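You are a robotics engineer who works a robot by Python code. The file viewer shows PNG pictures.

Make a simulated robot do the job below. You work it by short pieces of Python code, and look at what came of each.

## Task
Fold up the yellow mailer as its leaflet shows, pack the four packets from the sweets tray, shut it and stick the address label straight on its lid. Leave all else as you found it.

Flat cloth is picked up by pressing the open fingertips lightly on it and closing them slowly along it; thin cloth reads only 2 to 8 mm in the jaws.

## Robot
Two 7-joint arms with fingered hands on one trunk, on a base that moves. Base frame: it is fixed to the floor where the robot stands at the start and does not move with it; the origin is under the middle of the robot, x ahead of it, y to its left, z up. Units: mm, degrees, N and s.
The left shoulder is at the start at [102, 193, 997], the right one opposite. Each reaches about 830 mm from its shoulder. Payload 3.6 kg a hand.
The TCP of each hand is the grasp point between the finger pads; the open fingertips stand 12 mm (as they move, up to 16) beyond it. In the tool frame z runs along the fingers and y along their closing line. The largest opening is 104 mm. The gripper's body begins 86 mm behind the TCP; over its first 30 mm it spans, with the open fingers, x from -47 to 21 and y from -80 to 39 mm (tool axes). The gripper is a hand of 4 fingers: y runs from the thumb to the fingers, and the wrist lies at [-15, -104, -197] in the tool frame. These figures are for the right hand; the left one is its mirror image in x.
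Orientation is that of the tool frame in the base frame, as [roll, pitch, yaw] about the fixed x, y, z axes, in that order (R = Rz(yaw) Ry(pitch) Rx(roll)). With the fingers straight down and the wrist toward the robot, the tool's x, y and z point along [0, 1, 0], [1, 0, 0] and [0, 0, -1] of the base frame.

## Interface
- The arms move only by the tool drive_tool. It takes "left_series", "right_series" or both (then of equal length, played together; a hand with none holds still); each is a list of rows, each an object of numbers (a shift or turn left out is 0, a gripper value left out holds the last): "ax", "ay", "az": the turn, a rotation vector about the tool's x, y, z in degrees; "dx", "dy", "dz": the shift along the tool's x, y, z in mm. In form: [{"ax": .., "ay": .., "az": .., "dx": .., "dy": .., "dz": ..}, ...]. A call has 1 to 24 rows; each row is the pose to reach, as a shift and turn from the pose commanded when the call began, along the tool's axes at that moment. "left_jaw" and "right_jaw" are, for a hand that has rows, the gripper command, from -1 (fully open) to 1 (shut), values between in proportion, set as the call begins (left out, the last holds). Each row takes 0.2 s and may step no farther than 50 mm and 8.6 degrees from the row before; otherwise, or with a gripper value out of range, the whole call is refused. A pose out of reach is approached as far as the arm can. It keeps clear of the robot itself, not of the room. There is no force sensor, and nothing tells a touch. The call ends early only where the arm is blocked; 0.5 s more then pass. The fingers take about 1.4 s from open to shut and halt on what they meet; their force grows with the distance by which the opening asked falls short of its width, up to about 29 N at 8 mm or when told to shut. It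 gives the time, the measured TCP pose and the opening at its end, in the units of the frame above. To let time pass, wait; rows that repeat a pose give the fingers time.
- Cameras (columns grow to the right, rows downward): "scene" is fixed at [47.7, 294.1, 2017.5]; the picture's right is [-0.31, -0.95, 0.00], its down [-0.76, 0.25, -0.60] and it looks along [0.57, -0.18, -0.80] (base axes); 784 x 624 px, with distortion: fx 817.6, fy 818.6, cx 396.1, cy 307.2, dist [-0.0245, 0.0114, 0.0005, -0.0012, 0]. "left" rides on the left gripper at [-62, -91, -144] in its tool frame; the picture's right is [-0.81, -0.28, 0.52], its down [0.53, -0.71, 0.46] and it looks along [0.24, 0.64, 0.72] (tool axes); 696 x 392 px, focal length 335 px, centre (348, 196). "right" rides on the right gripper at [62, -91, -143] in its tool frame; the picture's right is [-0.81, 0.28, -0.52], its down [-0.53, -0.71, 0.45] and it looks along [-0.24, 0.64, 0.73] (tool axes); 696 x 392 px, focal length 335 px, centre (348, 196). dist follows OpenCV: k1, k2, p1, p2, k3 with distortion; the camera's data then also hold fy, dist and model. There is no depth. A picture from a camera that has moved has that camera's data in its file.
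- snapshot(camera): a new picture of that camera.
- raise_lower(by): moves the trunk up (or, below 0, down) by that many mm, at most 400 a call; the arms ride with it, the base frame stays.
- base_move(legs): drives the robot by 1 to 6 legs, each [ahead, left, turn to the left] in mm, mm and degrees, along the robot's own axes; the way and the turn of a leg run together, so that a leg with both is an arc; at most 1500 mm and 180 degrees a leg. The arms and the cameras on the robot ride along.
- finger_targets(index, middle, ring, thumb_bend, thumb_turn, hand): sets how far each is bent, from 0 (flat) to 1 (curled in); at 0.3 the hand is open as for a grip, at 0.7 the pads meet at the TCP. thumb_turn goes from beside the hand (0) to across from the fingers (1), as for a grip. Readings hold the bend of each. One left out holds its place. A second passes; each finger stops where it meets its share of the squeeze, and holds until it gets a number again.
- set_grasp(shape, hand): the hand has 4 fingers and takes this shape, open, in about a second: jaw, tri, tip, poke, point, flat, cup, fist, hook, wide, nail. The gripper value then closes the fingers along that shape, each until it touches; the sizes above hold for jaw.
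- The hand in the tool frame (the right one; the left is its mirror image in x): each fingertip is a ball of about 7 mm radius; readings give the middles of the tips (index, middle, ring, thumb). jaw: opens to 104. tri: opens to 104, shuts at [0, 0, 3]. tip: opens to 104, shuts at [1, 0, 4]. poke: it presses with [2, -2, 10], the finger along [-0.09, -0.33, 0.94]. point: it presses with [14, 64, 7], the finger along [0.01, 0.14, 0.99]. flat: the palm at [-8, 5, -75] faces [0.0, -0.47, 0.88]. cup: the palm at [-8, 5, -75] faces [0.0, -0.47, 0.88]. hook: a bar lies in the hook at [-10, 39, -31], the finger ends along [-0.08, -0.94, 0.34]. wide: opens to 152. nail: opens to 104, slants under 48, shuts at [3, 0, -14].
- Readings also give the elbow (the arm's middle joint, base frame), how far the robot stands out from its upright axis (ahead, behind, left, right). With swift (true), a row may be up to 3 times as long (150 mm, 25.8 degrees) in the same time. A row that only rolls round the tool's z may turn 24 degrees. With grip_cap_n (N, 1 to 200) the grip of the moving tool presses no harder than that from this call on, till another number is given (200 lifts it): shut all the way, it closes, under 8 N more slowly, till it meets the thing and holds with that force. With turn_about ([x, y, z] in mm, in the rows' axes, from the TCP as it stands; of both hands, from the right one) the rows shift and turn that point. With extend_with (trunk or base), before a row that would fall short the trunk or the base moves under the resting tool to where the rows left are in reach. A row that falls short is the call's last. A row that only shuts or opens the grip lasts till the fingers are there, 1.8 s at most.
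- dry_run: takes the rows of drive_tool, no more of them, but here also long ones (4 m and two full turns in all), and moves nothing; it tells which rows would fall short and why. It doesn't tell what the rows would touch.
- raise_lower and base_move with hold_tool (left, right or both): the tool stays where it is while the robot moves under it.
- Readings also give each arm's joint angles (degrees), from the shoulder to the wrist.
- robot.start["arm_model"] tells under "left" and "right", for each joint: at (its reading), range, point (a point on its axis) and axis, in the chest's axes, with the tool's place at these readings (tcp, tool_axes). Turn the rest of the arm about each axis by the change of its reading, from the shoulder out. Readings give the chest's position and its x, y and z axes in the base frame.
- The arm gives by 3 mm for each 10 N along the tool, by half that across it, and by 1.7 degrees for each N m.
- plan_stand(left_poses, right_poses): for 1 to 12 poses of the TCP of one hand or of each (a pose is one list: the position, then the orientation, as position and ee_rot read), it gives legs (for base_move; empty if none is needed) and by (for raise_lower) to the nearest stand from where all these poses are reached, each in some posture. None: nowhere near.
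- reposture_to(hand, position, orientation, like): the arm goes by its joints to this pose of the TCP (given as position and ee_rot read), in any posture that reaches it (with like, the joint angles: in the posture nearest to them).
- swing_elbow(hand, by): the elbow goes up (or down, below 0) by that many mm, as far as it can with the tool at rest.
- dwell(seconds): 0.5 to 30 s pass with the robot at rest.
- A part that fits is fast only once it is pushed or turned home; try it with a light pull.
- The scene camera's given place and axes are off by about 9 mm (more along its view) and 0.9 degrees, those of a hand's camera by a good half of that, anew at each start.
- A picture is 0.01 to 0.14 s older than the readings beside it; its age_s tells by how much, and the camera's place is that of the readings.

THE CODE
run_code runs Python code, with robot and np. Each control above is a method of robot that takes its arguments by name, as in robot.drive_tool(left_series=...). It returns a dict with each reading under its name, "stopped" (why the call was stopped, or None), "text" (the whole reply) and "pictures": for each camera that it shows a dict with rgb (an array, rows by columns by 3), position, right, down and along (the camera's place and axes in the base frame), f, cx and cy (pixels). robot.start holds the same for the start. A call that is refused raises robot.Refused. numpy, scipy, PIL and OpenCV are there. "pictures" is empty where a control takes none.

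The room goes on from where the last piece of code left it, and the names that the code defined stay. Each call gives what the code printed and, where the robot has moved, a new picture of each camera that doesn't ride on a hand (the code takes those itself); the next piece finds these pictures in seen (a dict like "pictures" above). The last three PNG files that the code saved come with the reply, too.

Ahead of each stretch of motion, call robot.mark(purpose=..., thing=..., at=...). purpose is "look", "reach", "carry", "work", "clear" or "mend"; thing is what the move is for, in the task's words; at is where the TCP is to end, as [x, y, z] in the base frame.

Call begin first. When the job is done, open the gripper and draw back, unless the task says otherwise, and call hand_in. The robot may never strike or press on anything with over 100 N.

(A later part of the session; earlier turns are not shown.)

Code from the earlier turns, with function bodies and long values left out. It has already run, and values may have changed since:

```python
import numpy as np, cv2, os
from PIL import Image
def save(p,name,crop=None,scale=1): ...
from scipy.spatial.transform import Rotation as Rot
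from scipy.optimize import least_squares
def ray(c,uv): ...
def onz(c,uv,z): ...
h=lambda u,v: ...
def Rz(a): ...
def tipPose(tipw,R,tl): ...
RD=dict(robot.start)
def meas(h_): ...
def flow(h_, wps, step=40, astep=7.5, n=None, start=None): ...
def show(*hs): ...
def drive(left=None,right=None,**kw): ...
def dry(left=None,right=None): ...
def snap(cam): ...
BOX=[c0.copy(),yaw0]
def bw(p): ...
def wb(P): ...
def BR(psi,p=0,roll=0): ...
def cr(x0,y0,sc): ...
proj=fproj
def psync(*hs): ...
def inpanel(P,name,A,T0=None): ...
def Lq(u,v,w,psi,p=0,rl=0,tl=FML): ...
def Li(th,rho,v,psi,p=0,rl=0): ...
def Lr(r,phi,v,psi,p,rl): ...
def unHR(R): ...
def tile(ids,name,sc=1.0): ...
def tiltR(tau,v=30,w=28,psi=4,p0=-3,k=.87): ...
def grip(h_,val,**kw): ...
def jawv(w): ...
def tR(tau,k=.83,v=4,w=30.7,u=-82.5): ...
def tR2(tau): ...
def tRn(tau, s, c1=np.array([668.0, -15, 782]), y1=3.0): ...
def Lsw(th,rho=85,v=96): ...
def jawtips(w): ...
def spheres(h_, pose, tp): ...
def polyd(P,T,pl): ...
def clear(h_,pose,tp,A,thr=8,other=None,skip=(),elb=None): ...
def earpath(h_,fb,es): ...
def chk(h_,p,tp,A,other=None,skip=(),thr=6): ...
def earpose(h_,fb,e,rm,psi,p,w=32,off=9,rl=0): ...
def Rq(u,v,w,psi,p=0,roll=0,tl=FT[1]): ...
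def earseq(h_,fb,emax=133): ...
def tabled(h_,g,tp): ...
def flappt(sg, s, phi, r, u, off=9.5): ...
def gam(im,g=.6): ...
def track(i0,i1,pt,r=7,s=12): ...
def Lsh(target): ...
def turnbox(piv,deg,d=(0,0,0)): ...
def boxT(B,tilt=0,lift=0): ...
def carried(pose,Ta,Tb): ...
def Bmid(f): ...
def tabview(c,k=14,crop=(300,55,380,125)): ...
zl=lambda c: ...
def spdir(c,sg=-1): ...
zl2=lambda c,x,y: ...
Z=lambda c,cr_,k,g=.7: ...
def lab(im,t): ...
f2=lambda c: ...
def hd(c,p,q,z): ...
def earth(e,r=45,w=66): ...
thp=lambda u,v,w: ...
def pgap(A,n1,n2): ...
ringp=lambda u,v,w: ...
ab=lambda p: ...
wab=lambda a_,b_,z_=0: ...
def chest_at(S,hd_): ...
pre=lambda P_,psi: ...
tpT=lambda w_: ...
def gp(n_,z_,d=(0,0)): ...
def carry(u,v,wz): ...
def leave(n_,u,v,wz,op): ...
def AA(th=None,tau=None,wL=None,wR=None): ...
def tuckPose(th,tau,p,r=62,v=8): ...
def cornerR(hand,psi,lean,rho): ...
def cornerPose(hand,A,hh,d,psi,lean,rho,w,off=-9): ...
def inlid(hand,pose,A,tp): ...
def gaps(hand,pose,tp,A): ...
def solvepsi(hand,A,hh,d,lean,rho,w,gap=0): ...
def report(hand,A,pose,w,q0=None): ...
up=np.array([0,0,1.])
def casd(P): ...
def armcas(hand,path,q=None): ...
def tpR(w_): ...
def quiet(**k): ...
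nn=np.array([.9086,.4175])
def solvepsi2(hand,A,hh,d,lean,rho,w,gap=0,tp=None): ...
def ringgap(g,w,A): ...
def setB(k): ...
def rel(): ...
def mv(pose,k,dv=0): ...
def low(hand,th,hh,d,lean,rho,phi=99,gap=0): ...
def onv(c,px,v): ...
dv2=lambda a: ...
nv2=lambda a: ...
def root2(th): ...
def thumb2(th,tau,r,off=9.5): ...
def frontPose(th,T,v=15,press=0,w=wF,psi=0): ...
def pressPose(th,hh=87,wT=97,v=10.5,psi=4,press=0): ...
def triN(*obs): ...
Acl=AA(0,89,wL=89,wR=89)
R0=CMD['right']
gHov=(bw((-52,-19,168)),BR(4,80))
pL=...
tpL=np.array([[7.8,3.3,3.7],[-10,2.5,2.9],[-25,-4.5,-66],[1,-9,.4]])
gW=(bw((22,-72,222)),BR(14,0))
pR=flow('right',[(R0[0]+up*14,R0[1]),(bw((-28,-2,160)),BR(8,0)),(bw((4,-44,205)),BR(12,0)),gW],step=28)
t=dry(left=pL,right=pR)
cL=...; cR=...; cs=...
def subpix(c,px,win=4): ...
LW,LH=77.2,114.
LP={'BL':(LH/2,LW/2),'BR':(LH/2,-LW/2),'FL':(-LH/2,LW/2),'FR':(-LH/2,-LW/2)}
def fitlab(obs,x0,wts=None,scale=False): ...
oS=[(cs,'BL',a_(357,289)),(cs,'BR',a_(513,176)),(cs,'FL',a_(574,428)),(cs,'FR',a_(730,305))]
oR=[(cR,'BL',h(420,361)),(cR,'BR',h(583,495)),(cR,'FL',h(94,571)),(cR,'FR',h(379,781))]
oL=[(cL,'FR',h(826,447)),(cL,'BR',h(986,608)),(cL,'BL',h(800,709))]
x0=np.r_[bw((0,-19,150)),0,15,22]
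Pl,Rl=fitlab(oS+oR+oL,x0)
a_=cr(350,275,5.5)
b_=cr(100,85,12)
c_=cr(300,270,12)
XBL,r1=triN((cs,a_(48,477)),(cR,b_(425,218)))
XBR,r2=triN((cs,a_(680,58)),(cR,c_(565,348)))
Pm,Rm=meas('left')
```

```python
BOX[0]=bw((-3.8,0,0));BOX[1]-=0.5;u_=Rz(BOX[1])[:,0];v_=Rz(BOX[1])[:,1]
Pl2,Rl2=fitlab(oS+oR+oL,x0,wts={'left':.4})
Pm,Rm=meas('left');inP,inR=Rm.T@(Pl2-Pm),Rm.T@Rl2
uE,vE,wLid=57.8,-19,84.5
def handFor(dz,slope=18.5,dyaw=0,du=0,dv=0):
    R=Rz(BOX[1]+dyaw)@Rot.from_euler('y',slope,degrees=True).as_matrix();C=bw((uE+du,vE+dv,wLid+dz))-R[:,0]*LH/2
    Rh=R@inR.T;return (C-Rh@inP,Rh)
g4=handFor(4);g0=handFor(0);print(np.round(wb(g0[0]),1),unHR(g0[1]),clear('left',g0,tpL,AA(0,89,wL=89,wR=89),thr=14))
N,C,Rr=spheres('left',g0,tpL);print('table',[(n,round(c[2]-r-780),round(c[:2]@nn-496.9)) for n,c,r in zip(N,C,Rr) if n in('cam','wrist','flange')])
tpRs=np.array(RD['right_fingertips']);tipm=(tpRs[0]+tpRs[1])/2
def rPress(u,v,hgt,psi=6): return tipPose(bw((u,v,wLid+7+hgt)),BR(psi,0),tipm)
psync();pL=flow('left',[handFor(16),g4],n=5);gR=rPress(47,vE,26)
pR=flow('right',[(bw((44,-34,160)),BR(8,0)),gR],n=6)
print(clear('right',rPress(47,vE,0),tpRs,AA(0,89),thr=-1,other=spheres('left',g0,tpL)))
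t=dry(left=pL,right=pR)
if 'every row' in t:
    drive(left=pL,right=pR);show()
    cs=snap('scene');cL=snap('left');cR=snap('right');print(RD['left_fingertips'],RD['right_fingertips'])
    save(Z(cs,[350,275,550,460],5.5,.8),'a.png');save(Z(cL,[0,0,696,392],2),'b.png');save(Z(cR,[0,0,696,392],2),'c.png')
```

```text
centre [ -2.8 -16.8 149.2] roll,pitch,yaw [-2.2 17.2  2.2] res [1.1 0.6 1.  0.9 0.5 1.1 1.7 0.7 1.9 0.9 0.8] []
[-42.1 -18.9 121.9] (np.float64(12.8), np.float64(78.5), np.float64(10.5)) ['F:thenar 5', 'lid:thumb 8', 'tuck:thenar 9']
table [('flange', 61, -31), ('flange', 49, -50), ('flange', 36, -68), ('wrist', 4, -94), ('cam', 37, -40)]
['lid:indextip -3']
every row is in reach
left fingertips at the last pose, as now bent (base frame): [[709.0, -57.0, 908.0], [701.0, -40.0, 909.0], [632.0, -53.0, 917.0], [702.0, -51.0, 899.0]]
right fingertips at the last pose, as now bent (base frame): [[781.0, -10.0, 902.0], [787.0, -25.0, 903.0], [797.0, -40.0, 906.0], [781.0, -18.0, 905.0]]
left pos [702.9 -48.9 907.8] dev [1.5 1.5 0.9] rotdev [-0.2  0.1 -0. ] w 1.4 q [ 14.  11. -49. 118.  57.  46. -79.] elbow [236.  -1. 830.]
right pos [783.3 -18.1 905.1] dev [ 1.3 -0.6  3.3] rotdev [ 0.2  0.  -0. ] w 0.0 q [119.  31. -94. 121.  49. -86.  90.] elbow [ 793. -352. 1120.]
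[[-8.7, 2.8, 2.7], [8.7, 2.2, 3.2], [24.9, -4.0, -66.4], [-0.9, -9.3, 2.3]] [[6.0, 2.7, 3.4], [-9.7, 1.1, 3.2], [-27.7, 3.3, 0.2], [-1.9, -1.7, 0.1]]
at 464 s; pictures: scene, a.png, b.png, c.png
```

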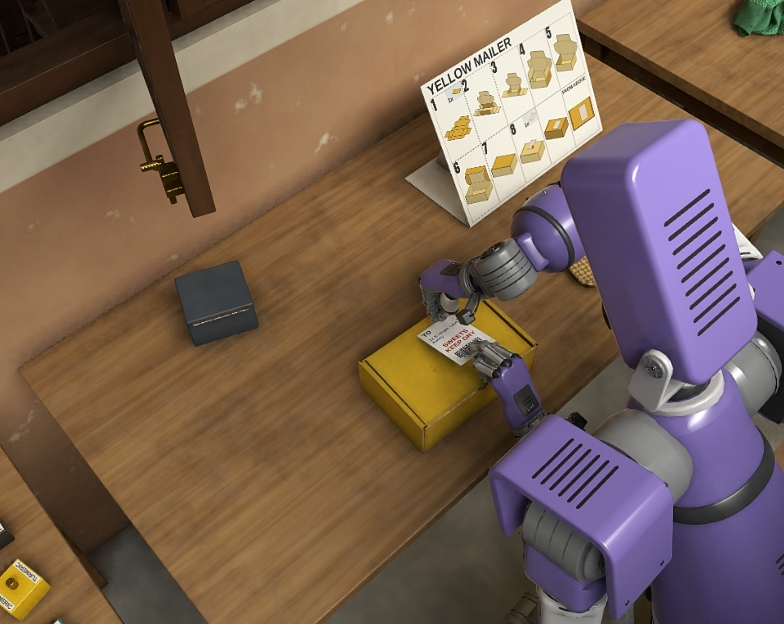

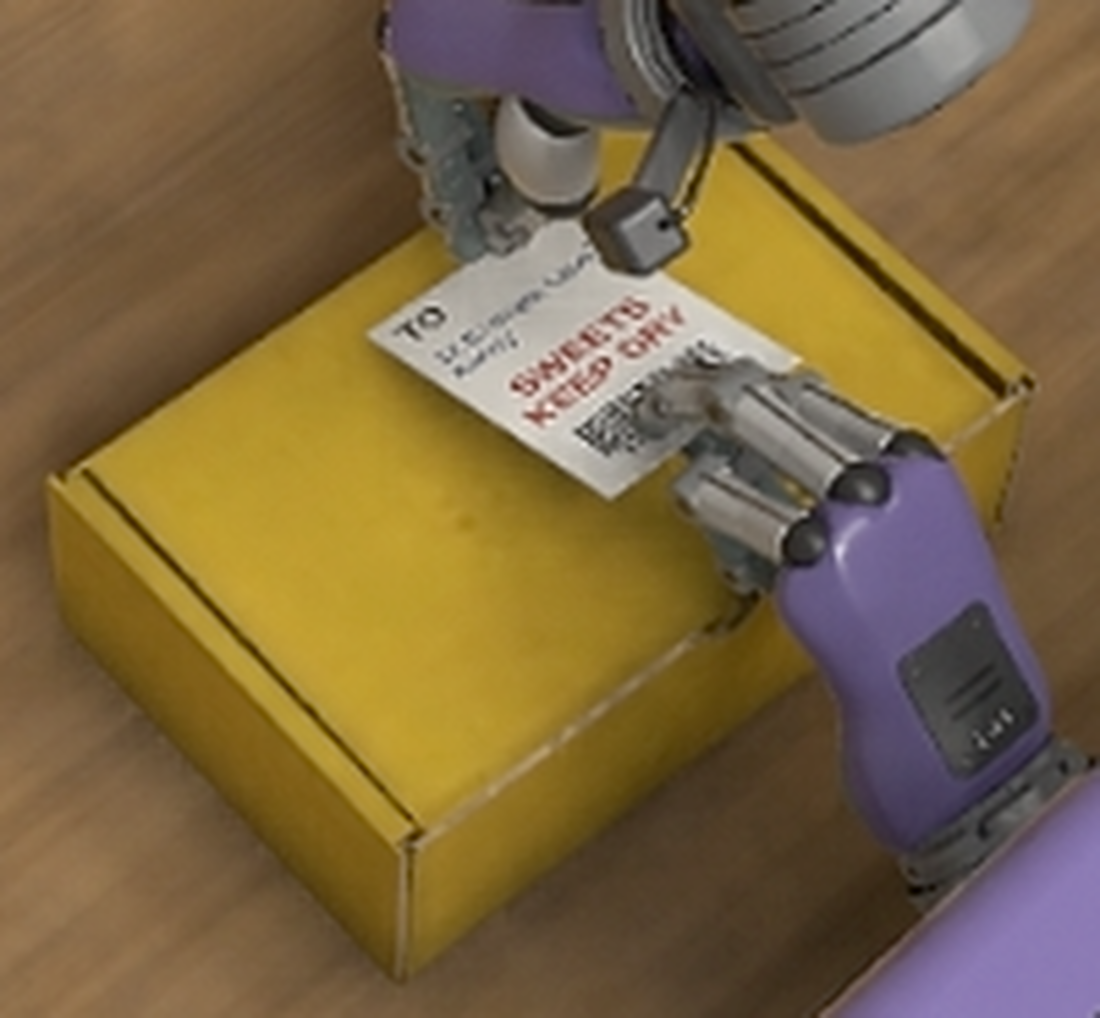

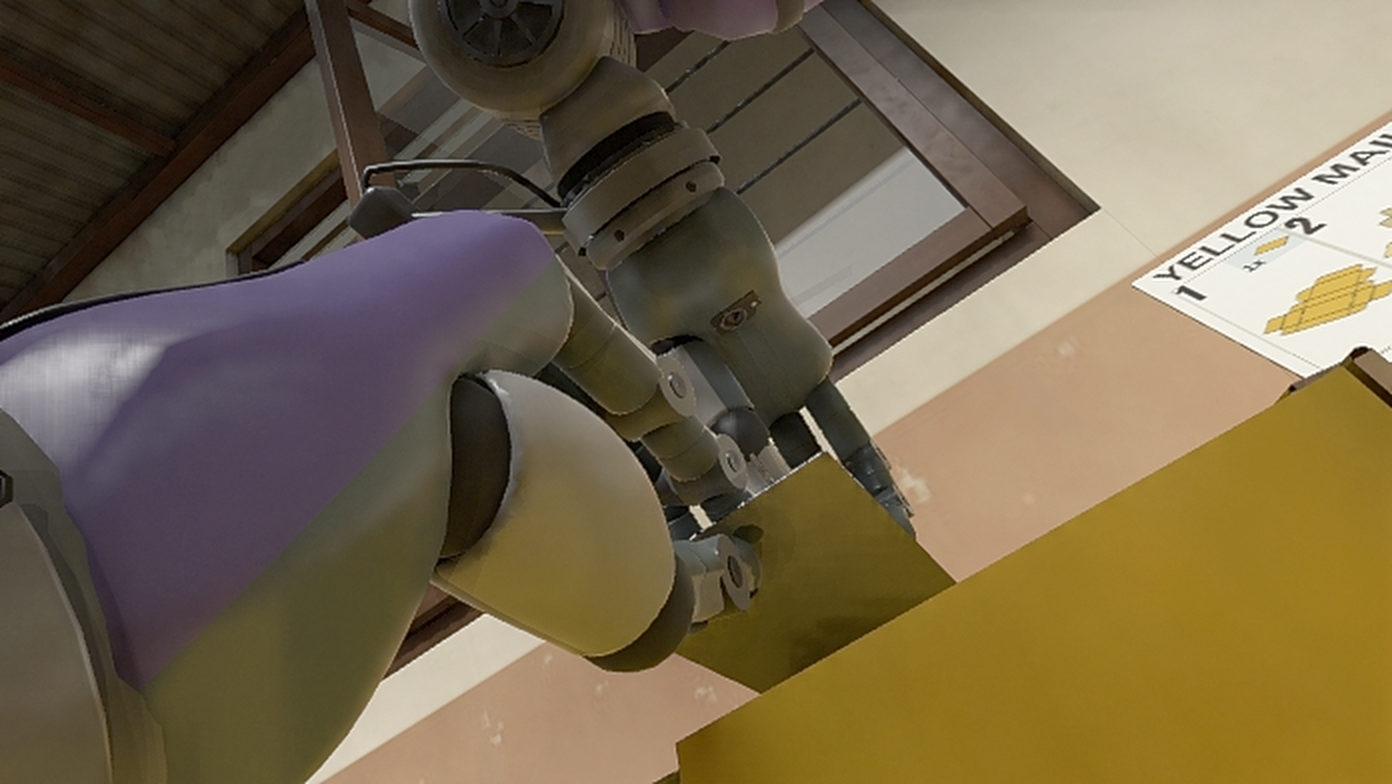

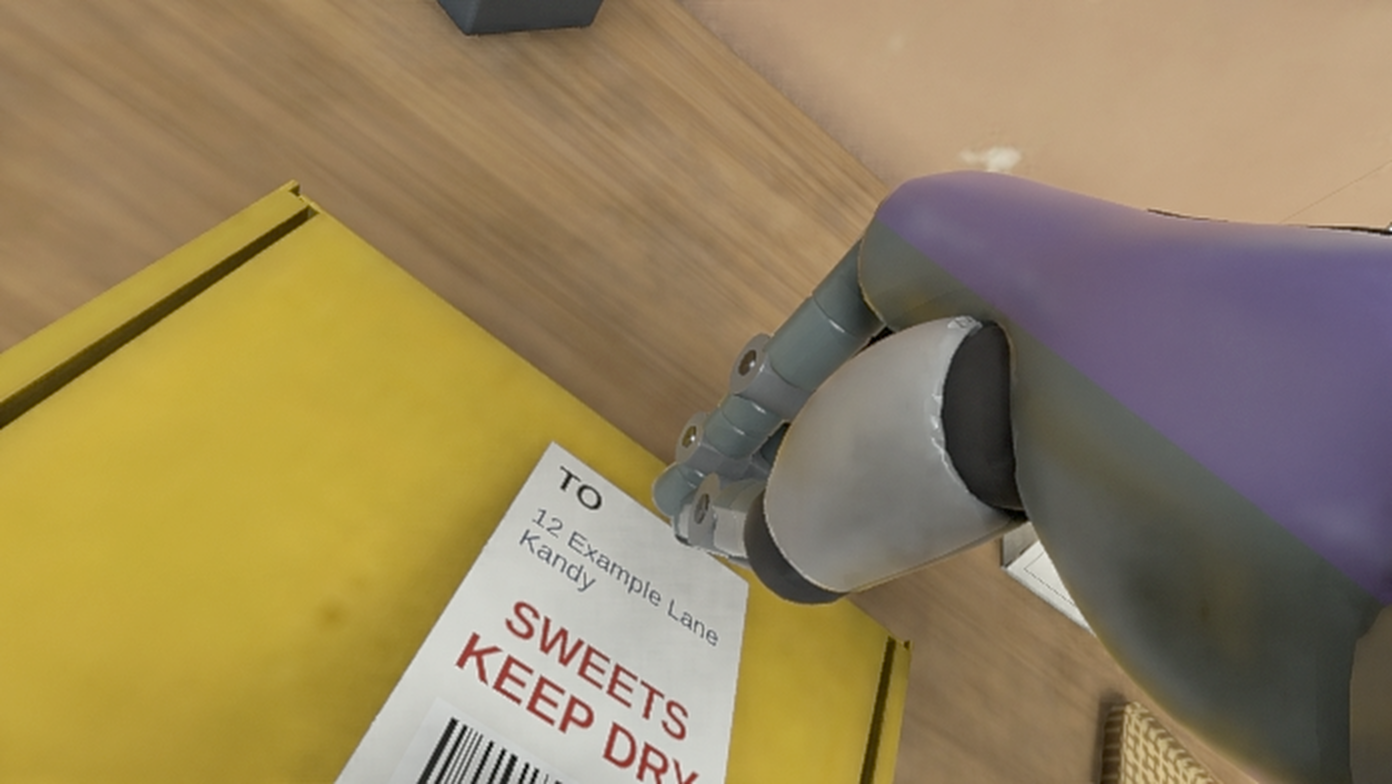

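```python
print(LP, LW, LH, wLid, uE, vE, BOX)
def ov(c,crop,k,polys,g=.7):
    im=Z(c,crop,k,g).copy()
    for pts,col in polys:
        p=proj(c,np.array(pts));p=((p-[crop[0],crop[1]]+.5)*k-.5)
        cv2.polylines(im,[np.round(p).astype(np.int32)],True,col,1,cv2.LINE_AA)
    return im
lid=[bw((u,v,wLid)) for u,v in((-82,127),(82,127),(82,-127),(-82,-127))]
P_,R_=meas('left');Cl=P_+R_@inP;Rl=R_@inR
lab=[Cl+Rl@np.array([LP[n][0],LP[n][1],0]) for n in('BL','BR','FR','FL')]
Image.fromarray(ov(cs,(340,265,560,445),5,[(lid,(255,0,0)),(lab,(0,0,255))])).save('a.png')
Image.fromarray(ov(cR,(0,0,696,392),2,[(lid,(255,0,0)),(lab,(0,0,255))])).save('b.png')
Image.fromarray(ov(cL,(0,0,696,392),2,[(lab,(0,0,255))])).save('c.png')
```

```text
{'BL': (57.0, 38.6), 'BR': (57.0, -38.6), 'FL': (-57.0, 38.6), 'FR': (-57.0, -38.6)} 77.2 114.0 84.5 57.8 -19 [array([733.8, -17.5, 781. ]), 21.2]
at 464 s; pictures: a.png, b.png, c.png
```

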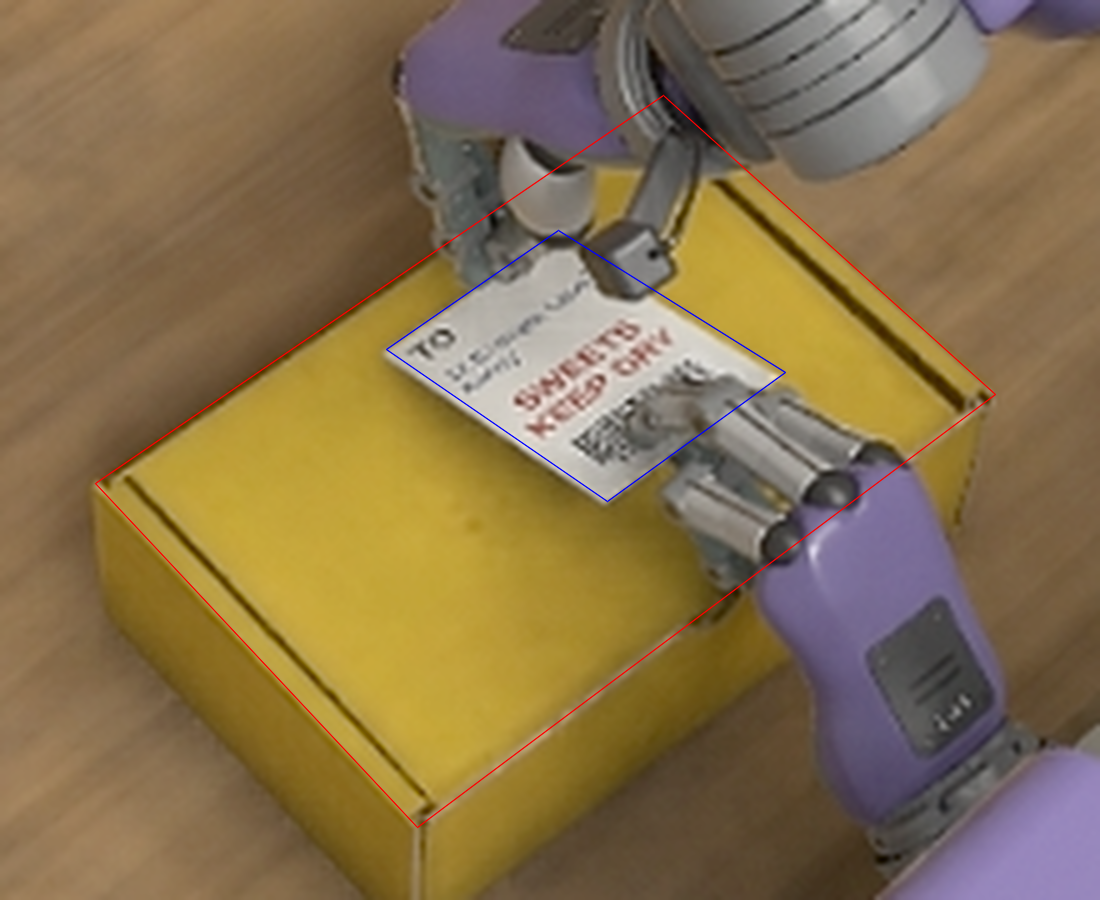

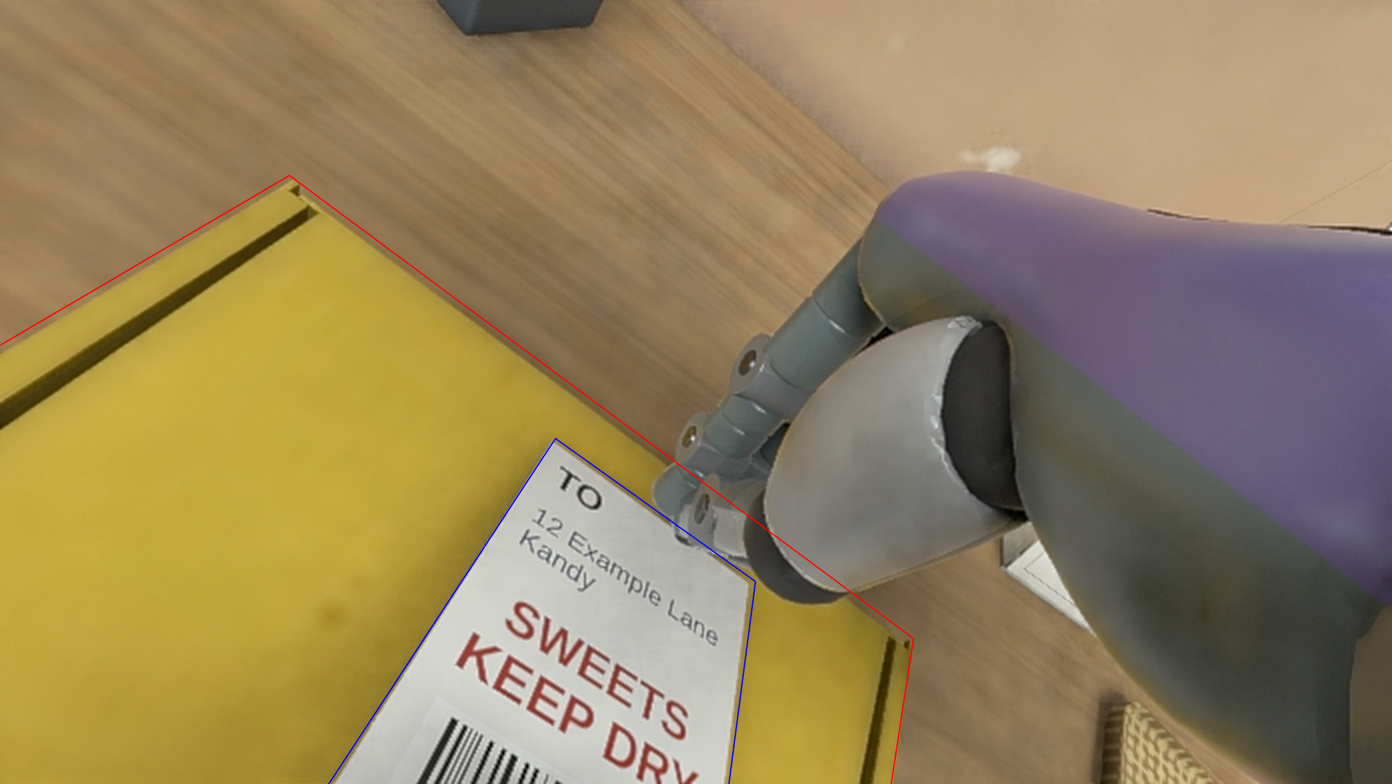

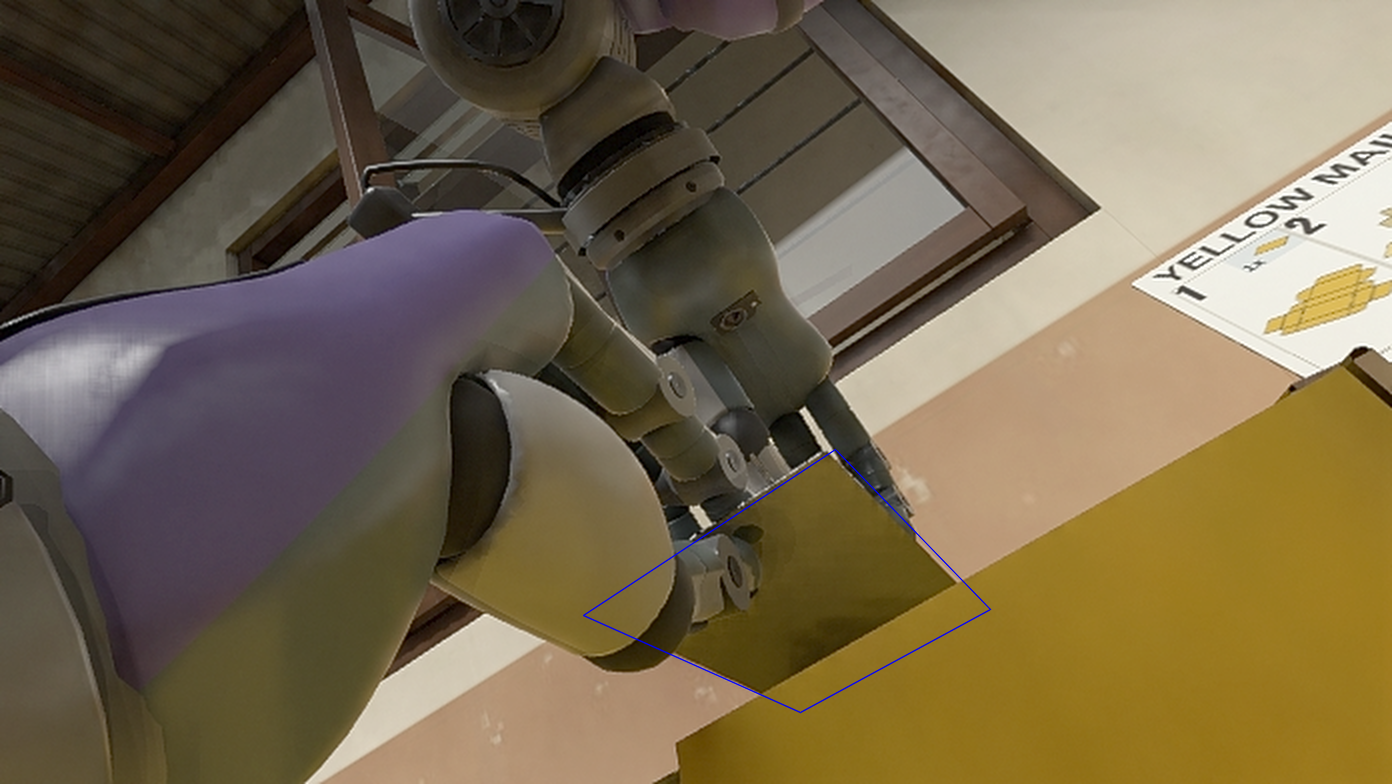

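```python
s5=cr(350,275,5.5)
obs=[(cs,'BL',s5(366,335)),(cs,'FL',s5(611,499)),(cs,'FR',s5(803,360)),(cR,'BL',h(553,442)),(cR,'BR',h(749,582)),(cL,'FR',h(824,451))]
P,R=fitlab(obs,x0=np.r_[bw((3,-19,107)),0,18,21],wts={'left':.4})
for n in LP: print(n,np.round(wb(P+R@np.array([*LP[n],0])),1))
print('box from scene',[np.round(wb(onz(cs,s5(*p),781+wLid)),1) for p in((48,477),(404,851),(1036,383))])
print('box from cR',[np.round(wb(onz(cR,h(*p),781+wLid)),1) for p in((294,181),(910,642))])
print('label far edge from cR',[np.round(wb(onz(cR,h(*p),781+wLid+5)),1) for p in((553,442),(749,582))])
show()
```

```text
centre [  5.8 -17.2 106.1] roll,pitch,yaw [-1.1 19.8 -1. ] res [0.5 0.9 0.7 1.2 1.1 0.7] []
BL [59.8 20.5 86.1]
BR [ 59.1 -56.7  87.5]
FL [-47.4  22.3 124.7]
FR [-48.2 -54.9 126.2]
box from scene [array([ 82.1, 127.3,  84.5]), array([-81. , 126.2,  84.5]), array([ -82.5, -125.1,   84.5])]
box from cR [array([ 81.4, 124.8,  84.5]), array([  80. , -126. ,   84.5])]
label far edge from cR [array([57.7, 20. , 89.5]), array([ 58. , -55. ,  89.5])]
left pos [702.9 -48.9 907.8] dev [1.5 1.5 0.9] rotdev [-0.2  0.1 -0. ] w 1.4 q [ 14.  11. -49. 118.  57.  46. -79.] elbow [236.  -1. 830.]
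right pos [783.3 -18.1 905.1] dev [ 1.3 -0.6  3.3] rotdev [ 0.2  0.  -0. ] w 0.0 q [119.  31. -94. 121.  49. -86.  90.] elbow [ 793. -352. 1120.]
at 464 s; pictures: none, as the robot has not moved
```

```python
print(tipm)
Pl,Rl=P.copy(),R.copy()
def tipsW(h_,pose,tp):
    mi=np.array([1,1,1.]) if h_=='right' else np.array([-1,1,1.])
    return pose[0]+(np.array(tp)*mi)@pose[1].T
for hg in(8,6,4,0):
    T=tipsW('right',rPress(47,vE,hg),jawtips(0))
    Pl2=Pl-[0,0,2.3]
    print(hg,np.round(wb(T),1).tolist(),'gap',np.round((T-Pl2)@Rl[:,2]-7.3,1))
g=handFor(2,dyaw=.5)
print('L tips',np.round(wb(tipsW('left',g,tpL)),1)); print('L axes in box',np.round(Rz(BOX[1]).T@g[1],2))
N,C,Rr=spheres('left',g,tpL)
for n,c,r in zip(N,wb(C),Rr):
    if n in('thumb','thenar','cam','flange','wrist','palm'): print(n,np.round(c),r)
```

```text
[-1.8  1.9  3.3]
8 [[51.3, -10.7, 99.3], [53.0, -27.6, 98.8], [55.8, -44.4, 102.8], [37.0, -18.2, 100.3]] gap [ 3.9  3.8  8.3 -0.1]
6 [[51.3, -10.7, 97.3], [53.0, -27.6, 96.8], [55.8, -44.4, 100.8], [37.0, -18.2, 98.3]] gap [ 2.1  2.   6.4 -1.9]
4 [[51.3, -10.7, 95.3], [53.0, -27.6, 94.8], [55.8, -44.4, 98.8], [37.0, -18.2, 96.3]] gap [ 0.2  0.1  4.5 -3.8]
0 [[51.3, -10.7, 91.3], [53.0, -27.6, 90.8], [55.8, -44.4, 94.8], [37.0, -18.2, 92.3]] gap [-3.6 -3.7  0.8 -7.6]
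L tips [[ -37.5  -27.5  126.1]
 [ -39.2   -9.8  126.1]
 [-108.7    2.2  133.3]
 [ -43.5  -20.5  114.9]]
L axes in box [[-0.   0.2  1. ]
 [ 1.  -0.   0.1]
 [ 0.   1.  -0.2]]
thenar [-136.  -23.  104.] 17.0
thenar [-121.  -22.  103.] 15.333333333333334
thenar [-106.  -22.  102.] 13.666666666666668
thenar [-91. -22. 102.] 12.0
thumb [-91. -22. 102.] 10.0
thumb [-79. -21. 105.] 9.25
thumb [-67. -21. 108.] 8.5
thumb [-55. -21. 112.] 7.75
thumb [-43. -21. 115.] 7.0
palm [-118.    3.  160.] 19.0
palm [-132.    1.  146.] 19.75
palm [-145.   -0.  132.] 20.5
palm [-159.   -2.  119.] 21.25
palm [-173.   -3.  105.] 22.0
palm [-116.  -26.  159.] 19.0
palm [-131.  -25.  145.] 19.75
palm [-145.  -23.  132.] 20.5
palm [-159.  -22.  118.] 21.25
palm [-173.  -21.  104.] 22.0
flange [-193.  -12.   95.] 33.0
flange [-212.  -11.   85.] 35.5
flange [-231.  -11.   75.] 38.0
wrist [-256.  -11.   61.] 56.0
cam [-198.  -86.   60.] 22.0
at 464 s; pictures: none, as the robot has not moved
```

```python
psync()
gL=handFor(2,dyaw=.5);gR=rPress(46,vE,6.5)
pR=flow('right',[rPress(46.5,vE,16),rPress(46,vE,9.5),gR],n=5)
pR=[rPress(47,vE,22),rPress(46.5,vE,14),rPress(46,vE,9),gR]
pL=flow('left',[gL],n=2)
t=quiet(left=pL,right=pR);print(t[:200])
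assert 'every row' in t
robot.mark(purpose='carry',thing='address label',at=[float(x) for x in gL[0]])
drive(left=pL,right=pR);show()
cs=snap('scene');cL=snap('left');cR=snap('right')
Image.fromarray(Z(cs,(350,275,550,435),5.5)).save('a.png');Image.fromarray(Z(cR,(0,0,696,392),2)).save('b.png');Image.fromarray(Z(cL,(0,0,696,392),2)).save('c.png')
```

```text
every row is in reach
left fingertips at the last pose, as now bent (base frame): [[707.0, -58.0, 905.0], [701.0, -43.0, 906.0], [631.0, -56.0, 914.0], [701.0, -52.0, 895.0]]
right fingertips at the l
left pos [701.6 -50.7 904.8] dev [-0.1  0.5 -0.1] rotdev [-0.3  0.1 -0. ] w 1.4 q [ 14.  10. -49. 117.  56.  47. -79.] elbow [233.  -4. 828.]
right pos [779.5 -15.8 882.5] dev [-1.5  2.   0.2] rotdev [ 0.3 -0.1 -0. ] w 0.0 q [116.  30. -95. 120.  45. -85.  92.] elbow [ 792. -351. 1105.]
at 465 s; pictures: scene, a.png, b.png, c.png
```

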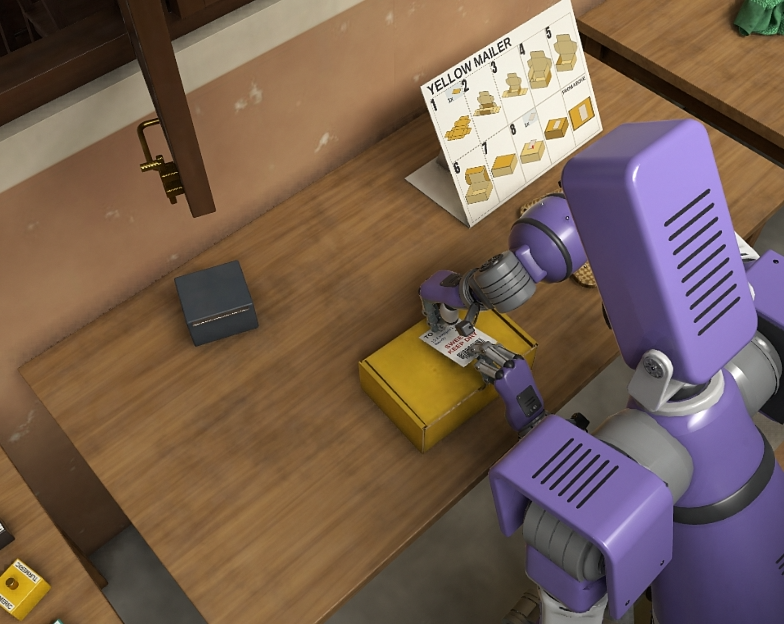

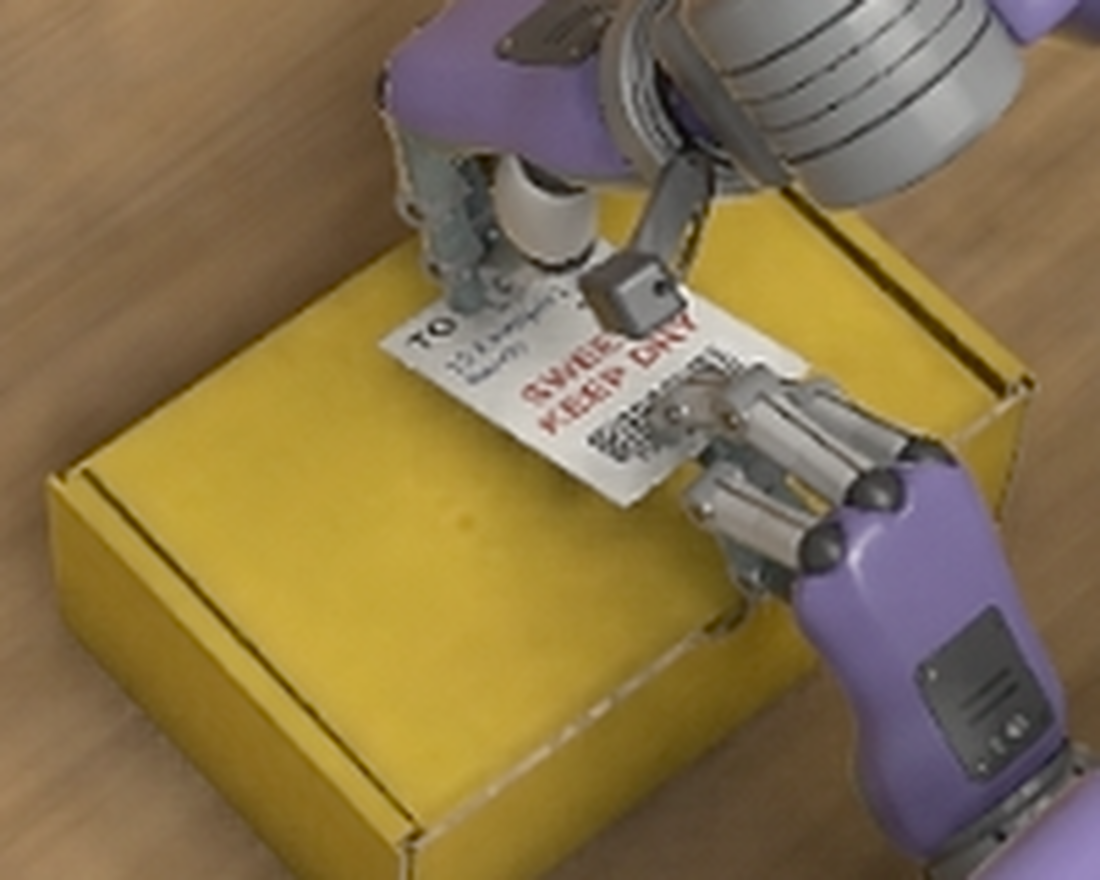

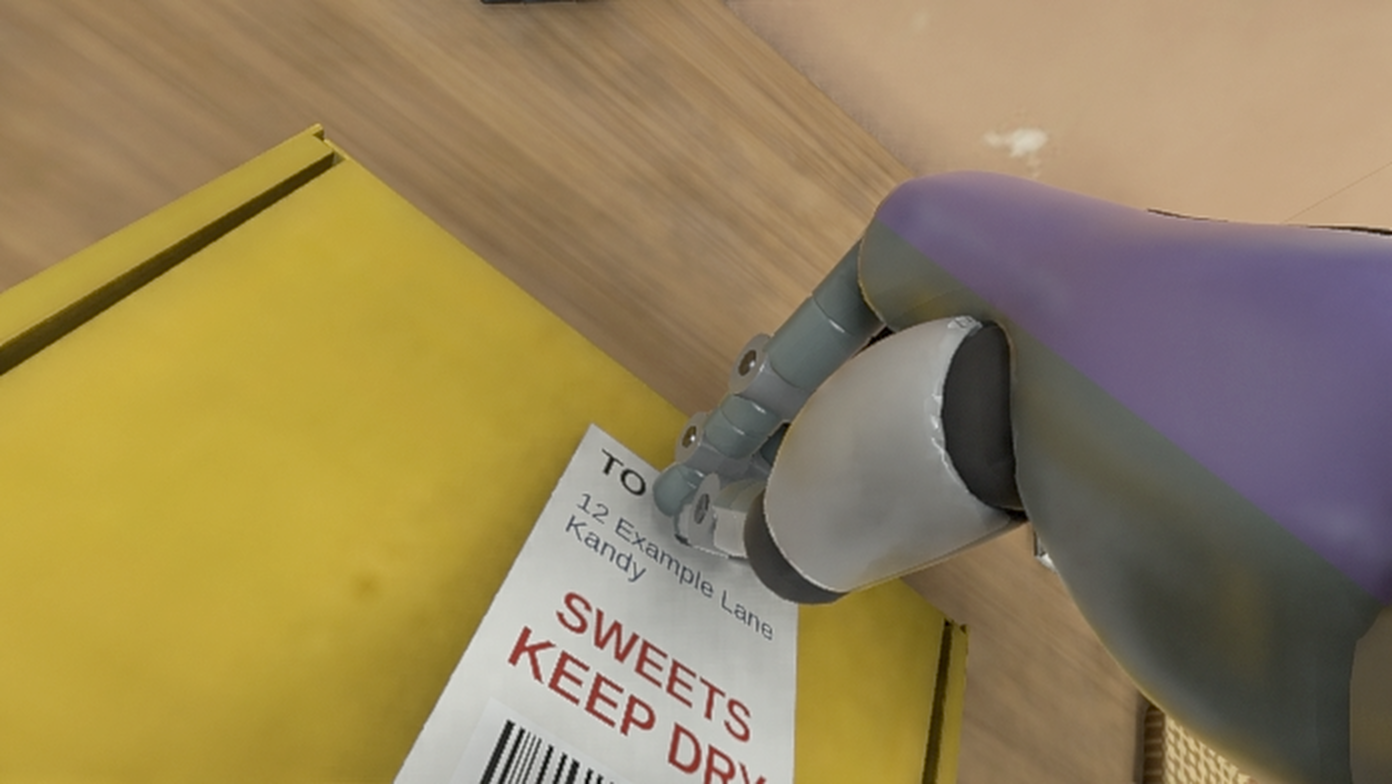

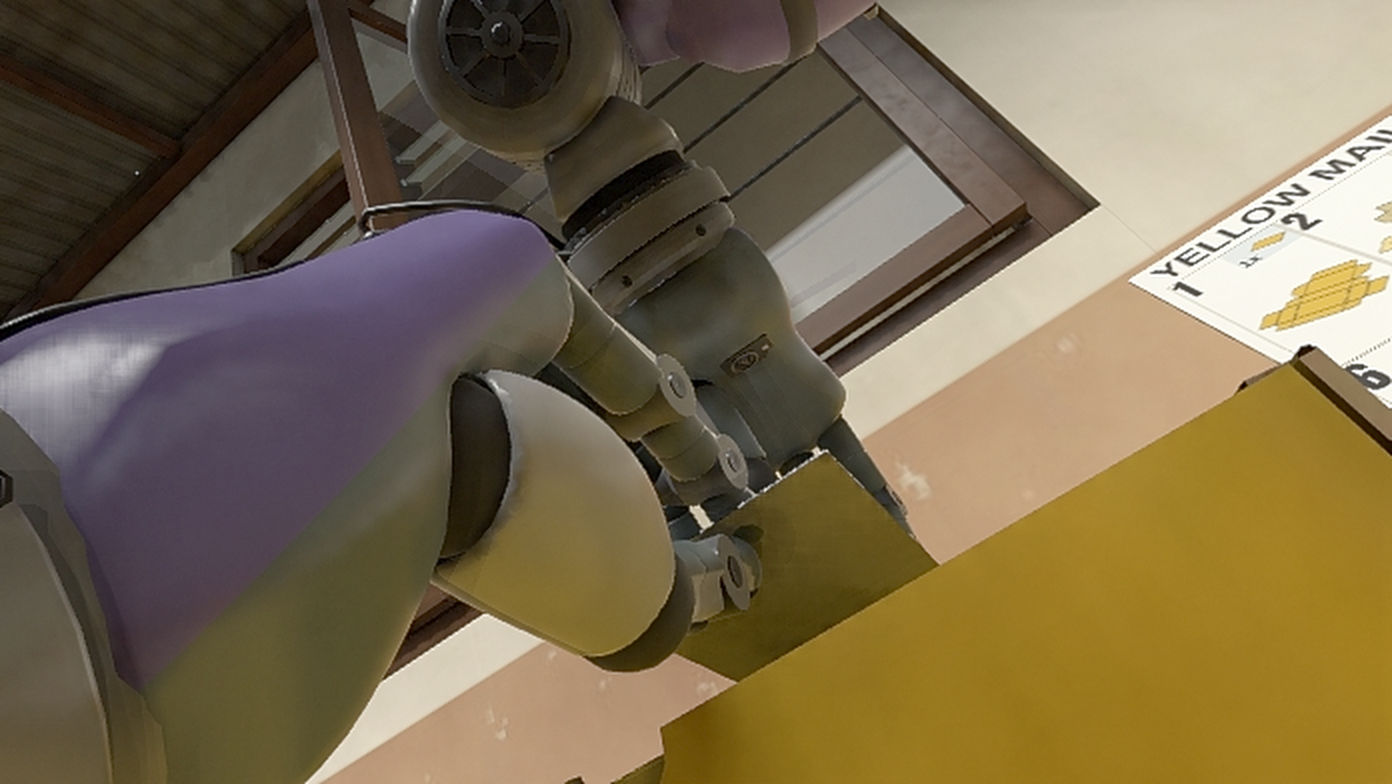

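```python
obs=[(cs,'BL',s5(379,346)),(cs,'FL',s5(624,505)),(cs,'FR',s5(808,365)),(cR,'BL',h(592,423)),(cL,'FR',h(826,451))]
P,R=fitlab(obs,x0=np.r_[bw((3,-19,107)),0,18,21],wts={'left':.4})
for n in LP: print(n,np.round(wb(P+R@np.array([*LP[n],0])),1))
print({k:v for k,v in RD.items() if 'finger' in k or 'bend' in k or 'tip' in k})
print('box from cR',[np.round(wb(onz(cR,h(*p),781+wLid)),1) for p in((319,124),(967,626))])
# label edges in cR on the fitted plane
def onpl(c,uv,P0,n): 
    v=ray(c,uv);return c['position']+v*((P0-c['position'])@n)/(v@n)
for p in((592,423),(394,783),(798,605),(793,783),(655,468)): print(np.round(wb(onpl(cR,h(*p),P,R[:,2])),1))
T=tipsW('right',meas('right'),jawtips(0));print(np.round(wb(T),1),np.round((T-P)@R[:,2]-7,1))
Image.fromarray(Z(cR,(280,190,420,320),8)).save('a.png')
```

```text
centre [  3.  -19.  103.7] roll,pitch,yaw [-0.5 19.5 -0.1] res [0.9 0.7 1.2 0.3 0.1] []
BL [56.7 19.6 84.4]
BR [ 56.8 -57.6  85. ]
FL [-50.7  19.7 122.5]
FR [-50.6 -57.5 123.1]
{'left_bend': [0.71, 0.71, 1.0, 0.67, 1.0], 'left_fingertips': [[-8.7, 2.8, 2.7], [8.7, 2.2, 3.2], [24.9, -4.0, -66.4], [-0.9, -9.3, 2.3]], 'right_bend': [0.7, 0.72, 0.71, 0.75, 1.0], 'right_fingertips': [[6.0, 2.7, 3.4], [-9.7, 1.1, 3.2], [-27.7, 3.3, 0.2], [-1.9, -1.7, 0.1]]}
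box from cR [array([ 82.8, 126.7,  84.5]), array([  81.2, -125.2,   84.5])]
[56.9 19.4 84.3]
[-38.7  18.2 118.2]
[ 45.4 -56.6  89. ]
[ -2.8 -57.  106.1]
[57.3 -2.5 84.4]
[[ 49.6  -8.2  98. ]
 [ 51.3 -25.1  97.5]
 [ 54.1 -41.9 101.4]
 [ 35.3 -15.7  99. ]] [ 3.3  3.2  7.7 -0.7]
at 465 s; pictures: a.png
```

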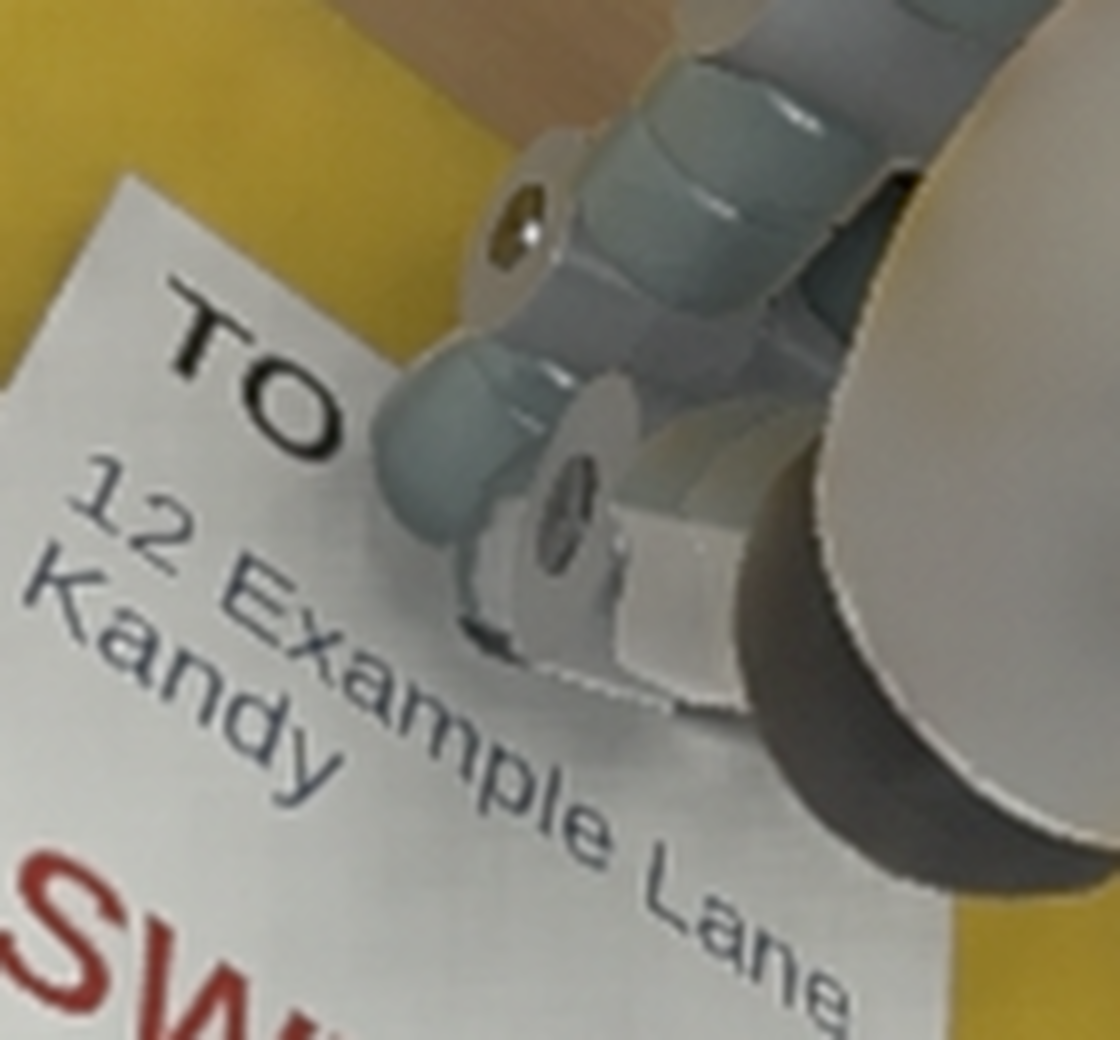

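```python
tpR=np.array(RD['right_fingertips'])
T=tipsW('right',meas('right'),tpR);print(np.round(wb(T),1),np.round((T-P)@R[:,2]-7,1))
gR=rPress(46.5,vE-1,2.5)
t=quiet(right=[gR]);assert 'every row' in t
robot.mark(purpose='work',thing='address label',at=[float(x) for x in gR[0]])
drive(right=[gR]);show();print(RD['right_fingertips'],RD['left_fingertips'])
T=tipsW('right',meas('right'),RD['right_fingertips']);print(np.round(wb(T),1),np.round((T-P)@R[:,2]-7,1))
cs=snap('scene');cL=snap('left');cR=snap('right')
Image.fromarray(Z(cR,(280,190,420,320),8)).save('a.png');Image.fromarray(Z(cR,(0,0,696,392),2)).save('b.png');Image.fromarray(Z(cL,(0,0,696,392),2)).save('c.png')
```

```text
[[ 45.3  -8.7  98.1]
 [ 45.3 -24.4  98.3]
 [ 49.4 -42.1 101.2]
 [ 41.7 -17.  101.4]] [1.9 1.9 5.9 3.7]
left pos [701.5 -50.7 904.6] dev [-0.2  0.5 -0.3] rotdev [-0.3  0.1 -0. ] w 1.4 q [ 14.  10. -49. 117.  56.  47. -79.] elbow [233.  -4. 828.]
right pos [780.5 -16.7 880.4] dev [-1.4  1.9  2.1] rotdev [ 0.2 -0.1 -0. ] w 0.0 q [116.  30. -95. 120.  45. -85.  92.] elbow [ 793. -348. 1106.]
[[6.9, 3.1, 3.7], [-9.7, 1.1, 3.2], [-27.7, 3.3, 0.2], [-0.9, 0.5, -0.1]] [[-8.7, 2.8, 2.7], [8.7, 2.2, 3.2], [24.9, -4.0, -66.4], [-0.9, -9.3, 2.3]]
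[[ 46.2  -8.9  95.7]
 [ 45.9 -25.6  96.2]
 [ 50.  -43.3  99.2]
 [ 44.4 -17.   99.5]] [-0.1  0.2  4.2  2.8]
at 465 s; pictures: scene, a.png, b.png, c.png
```

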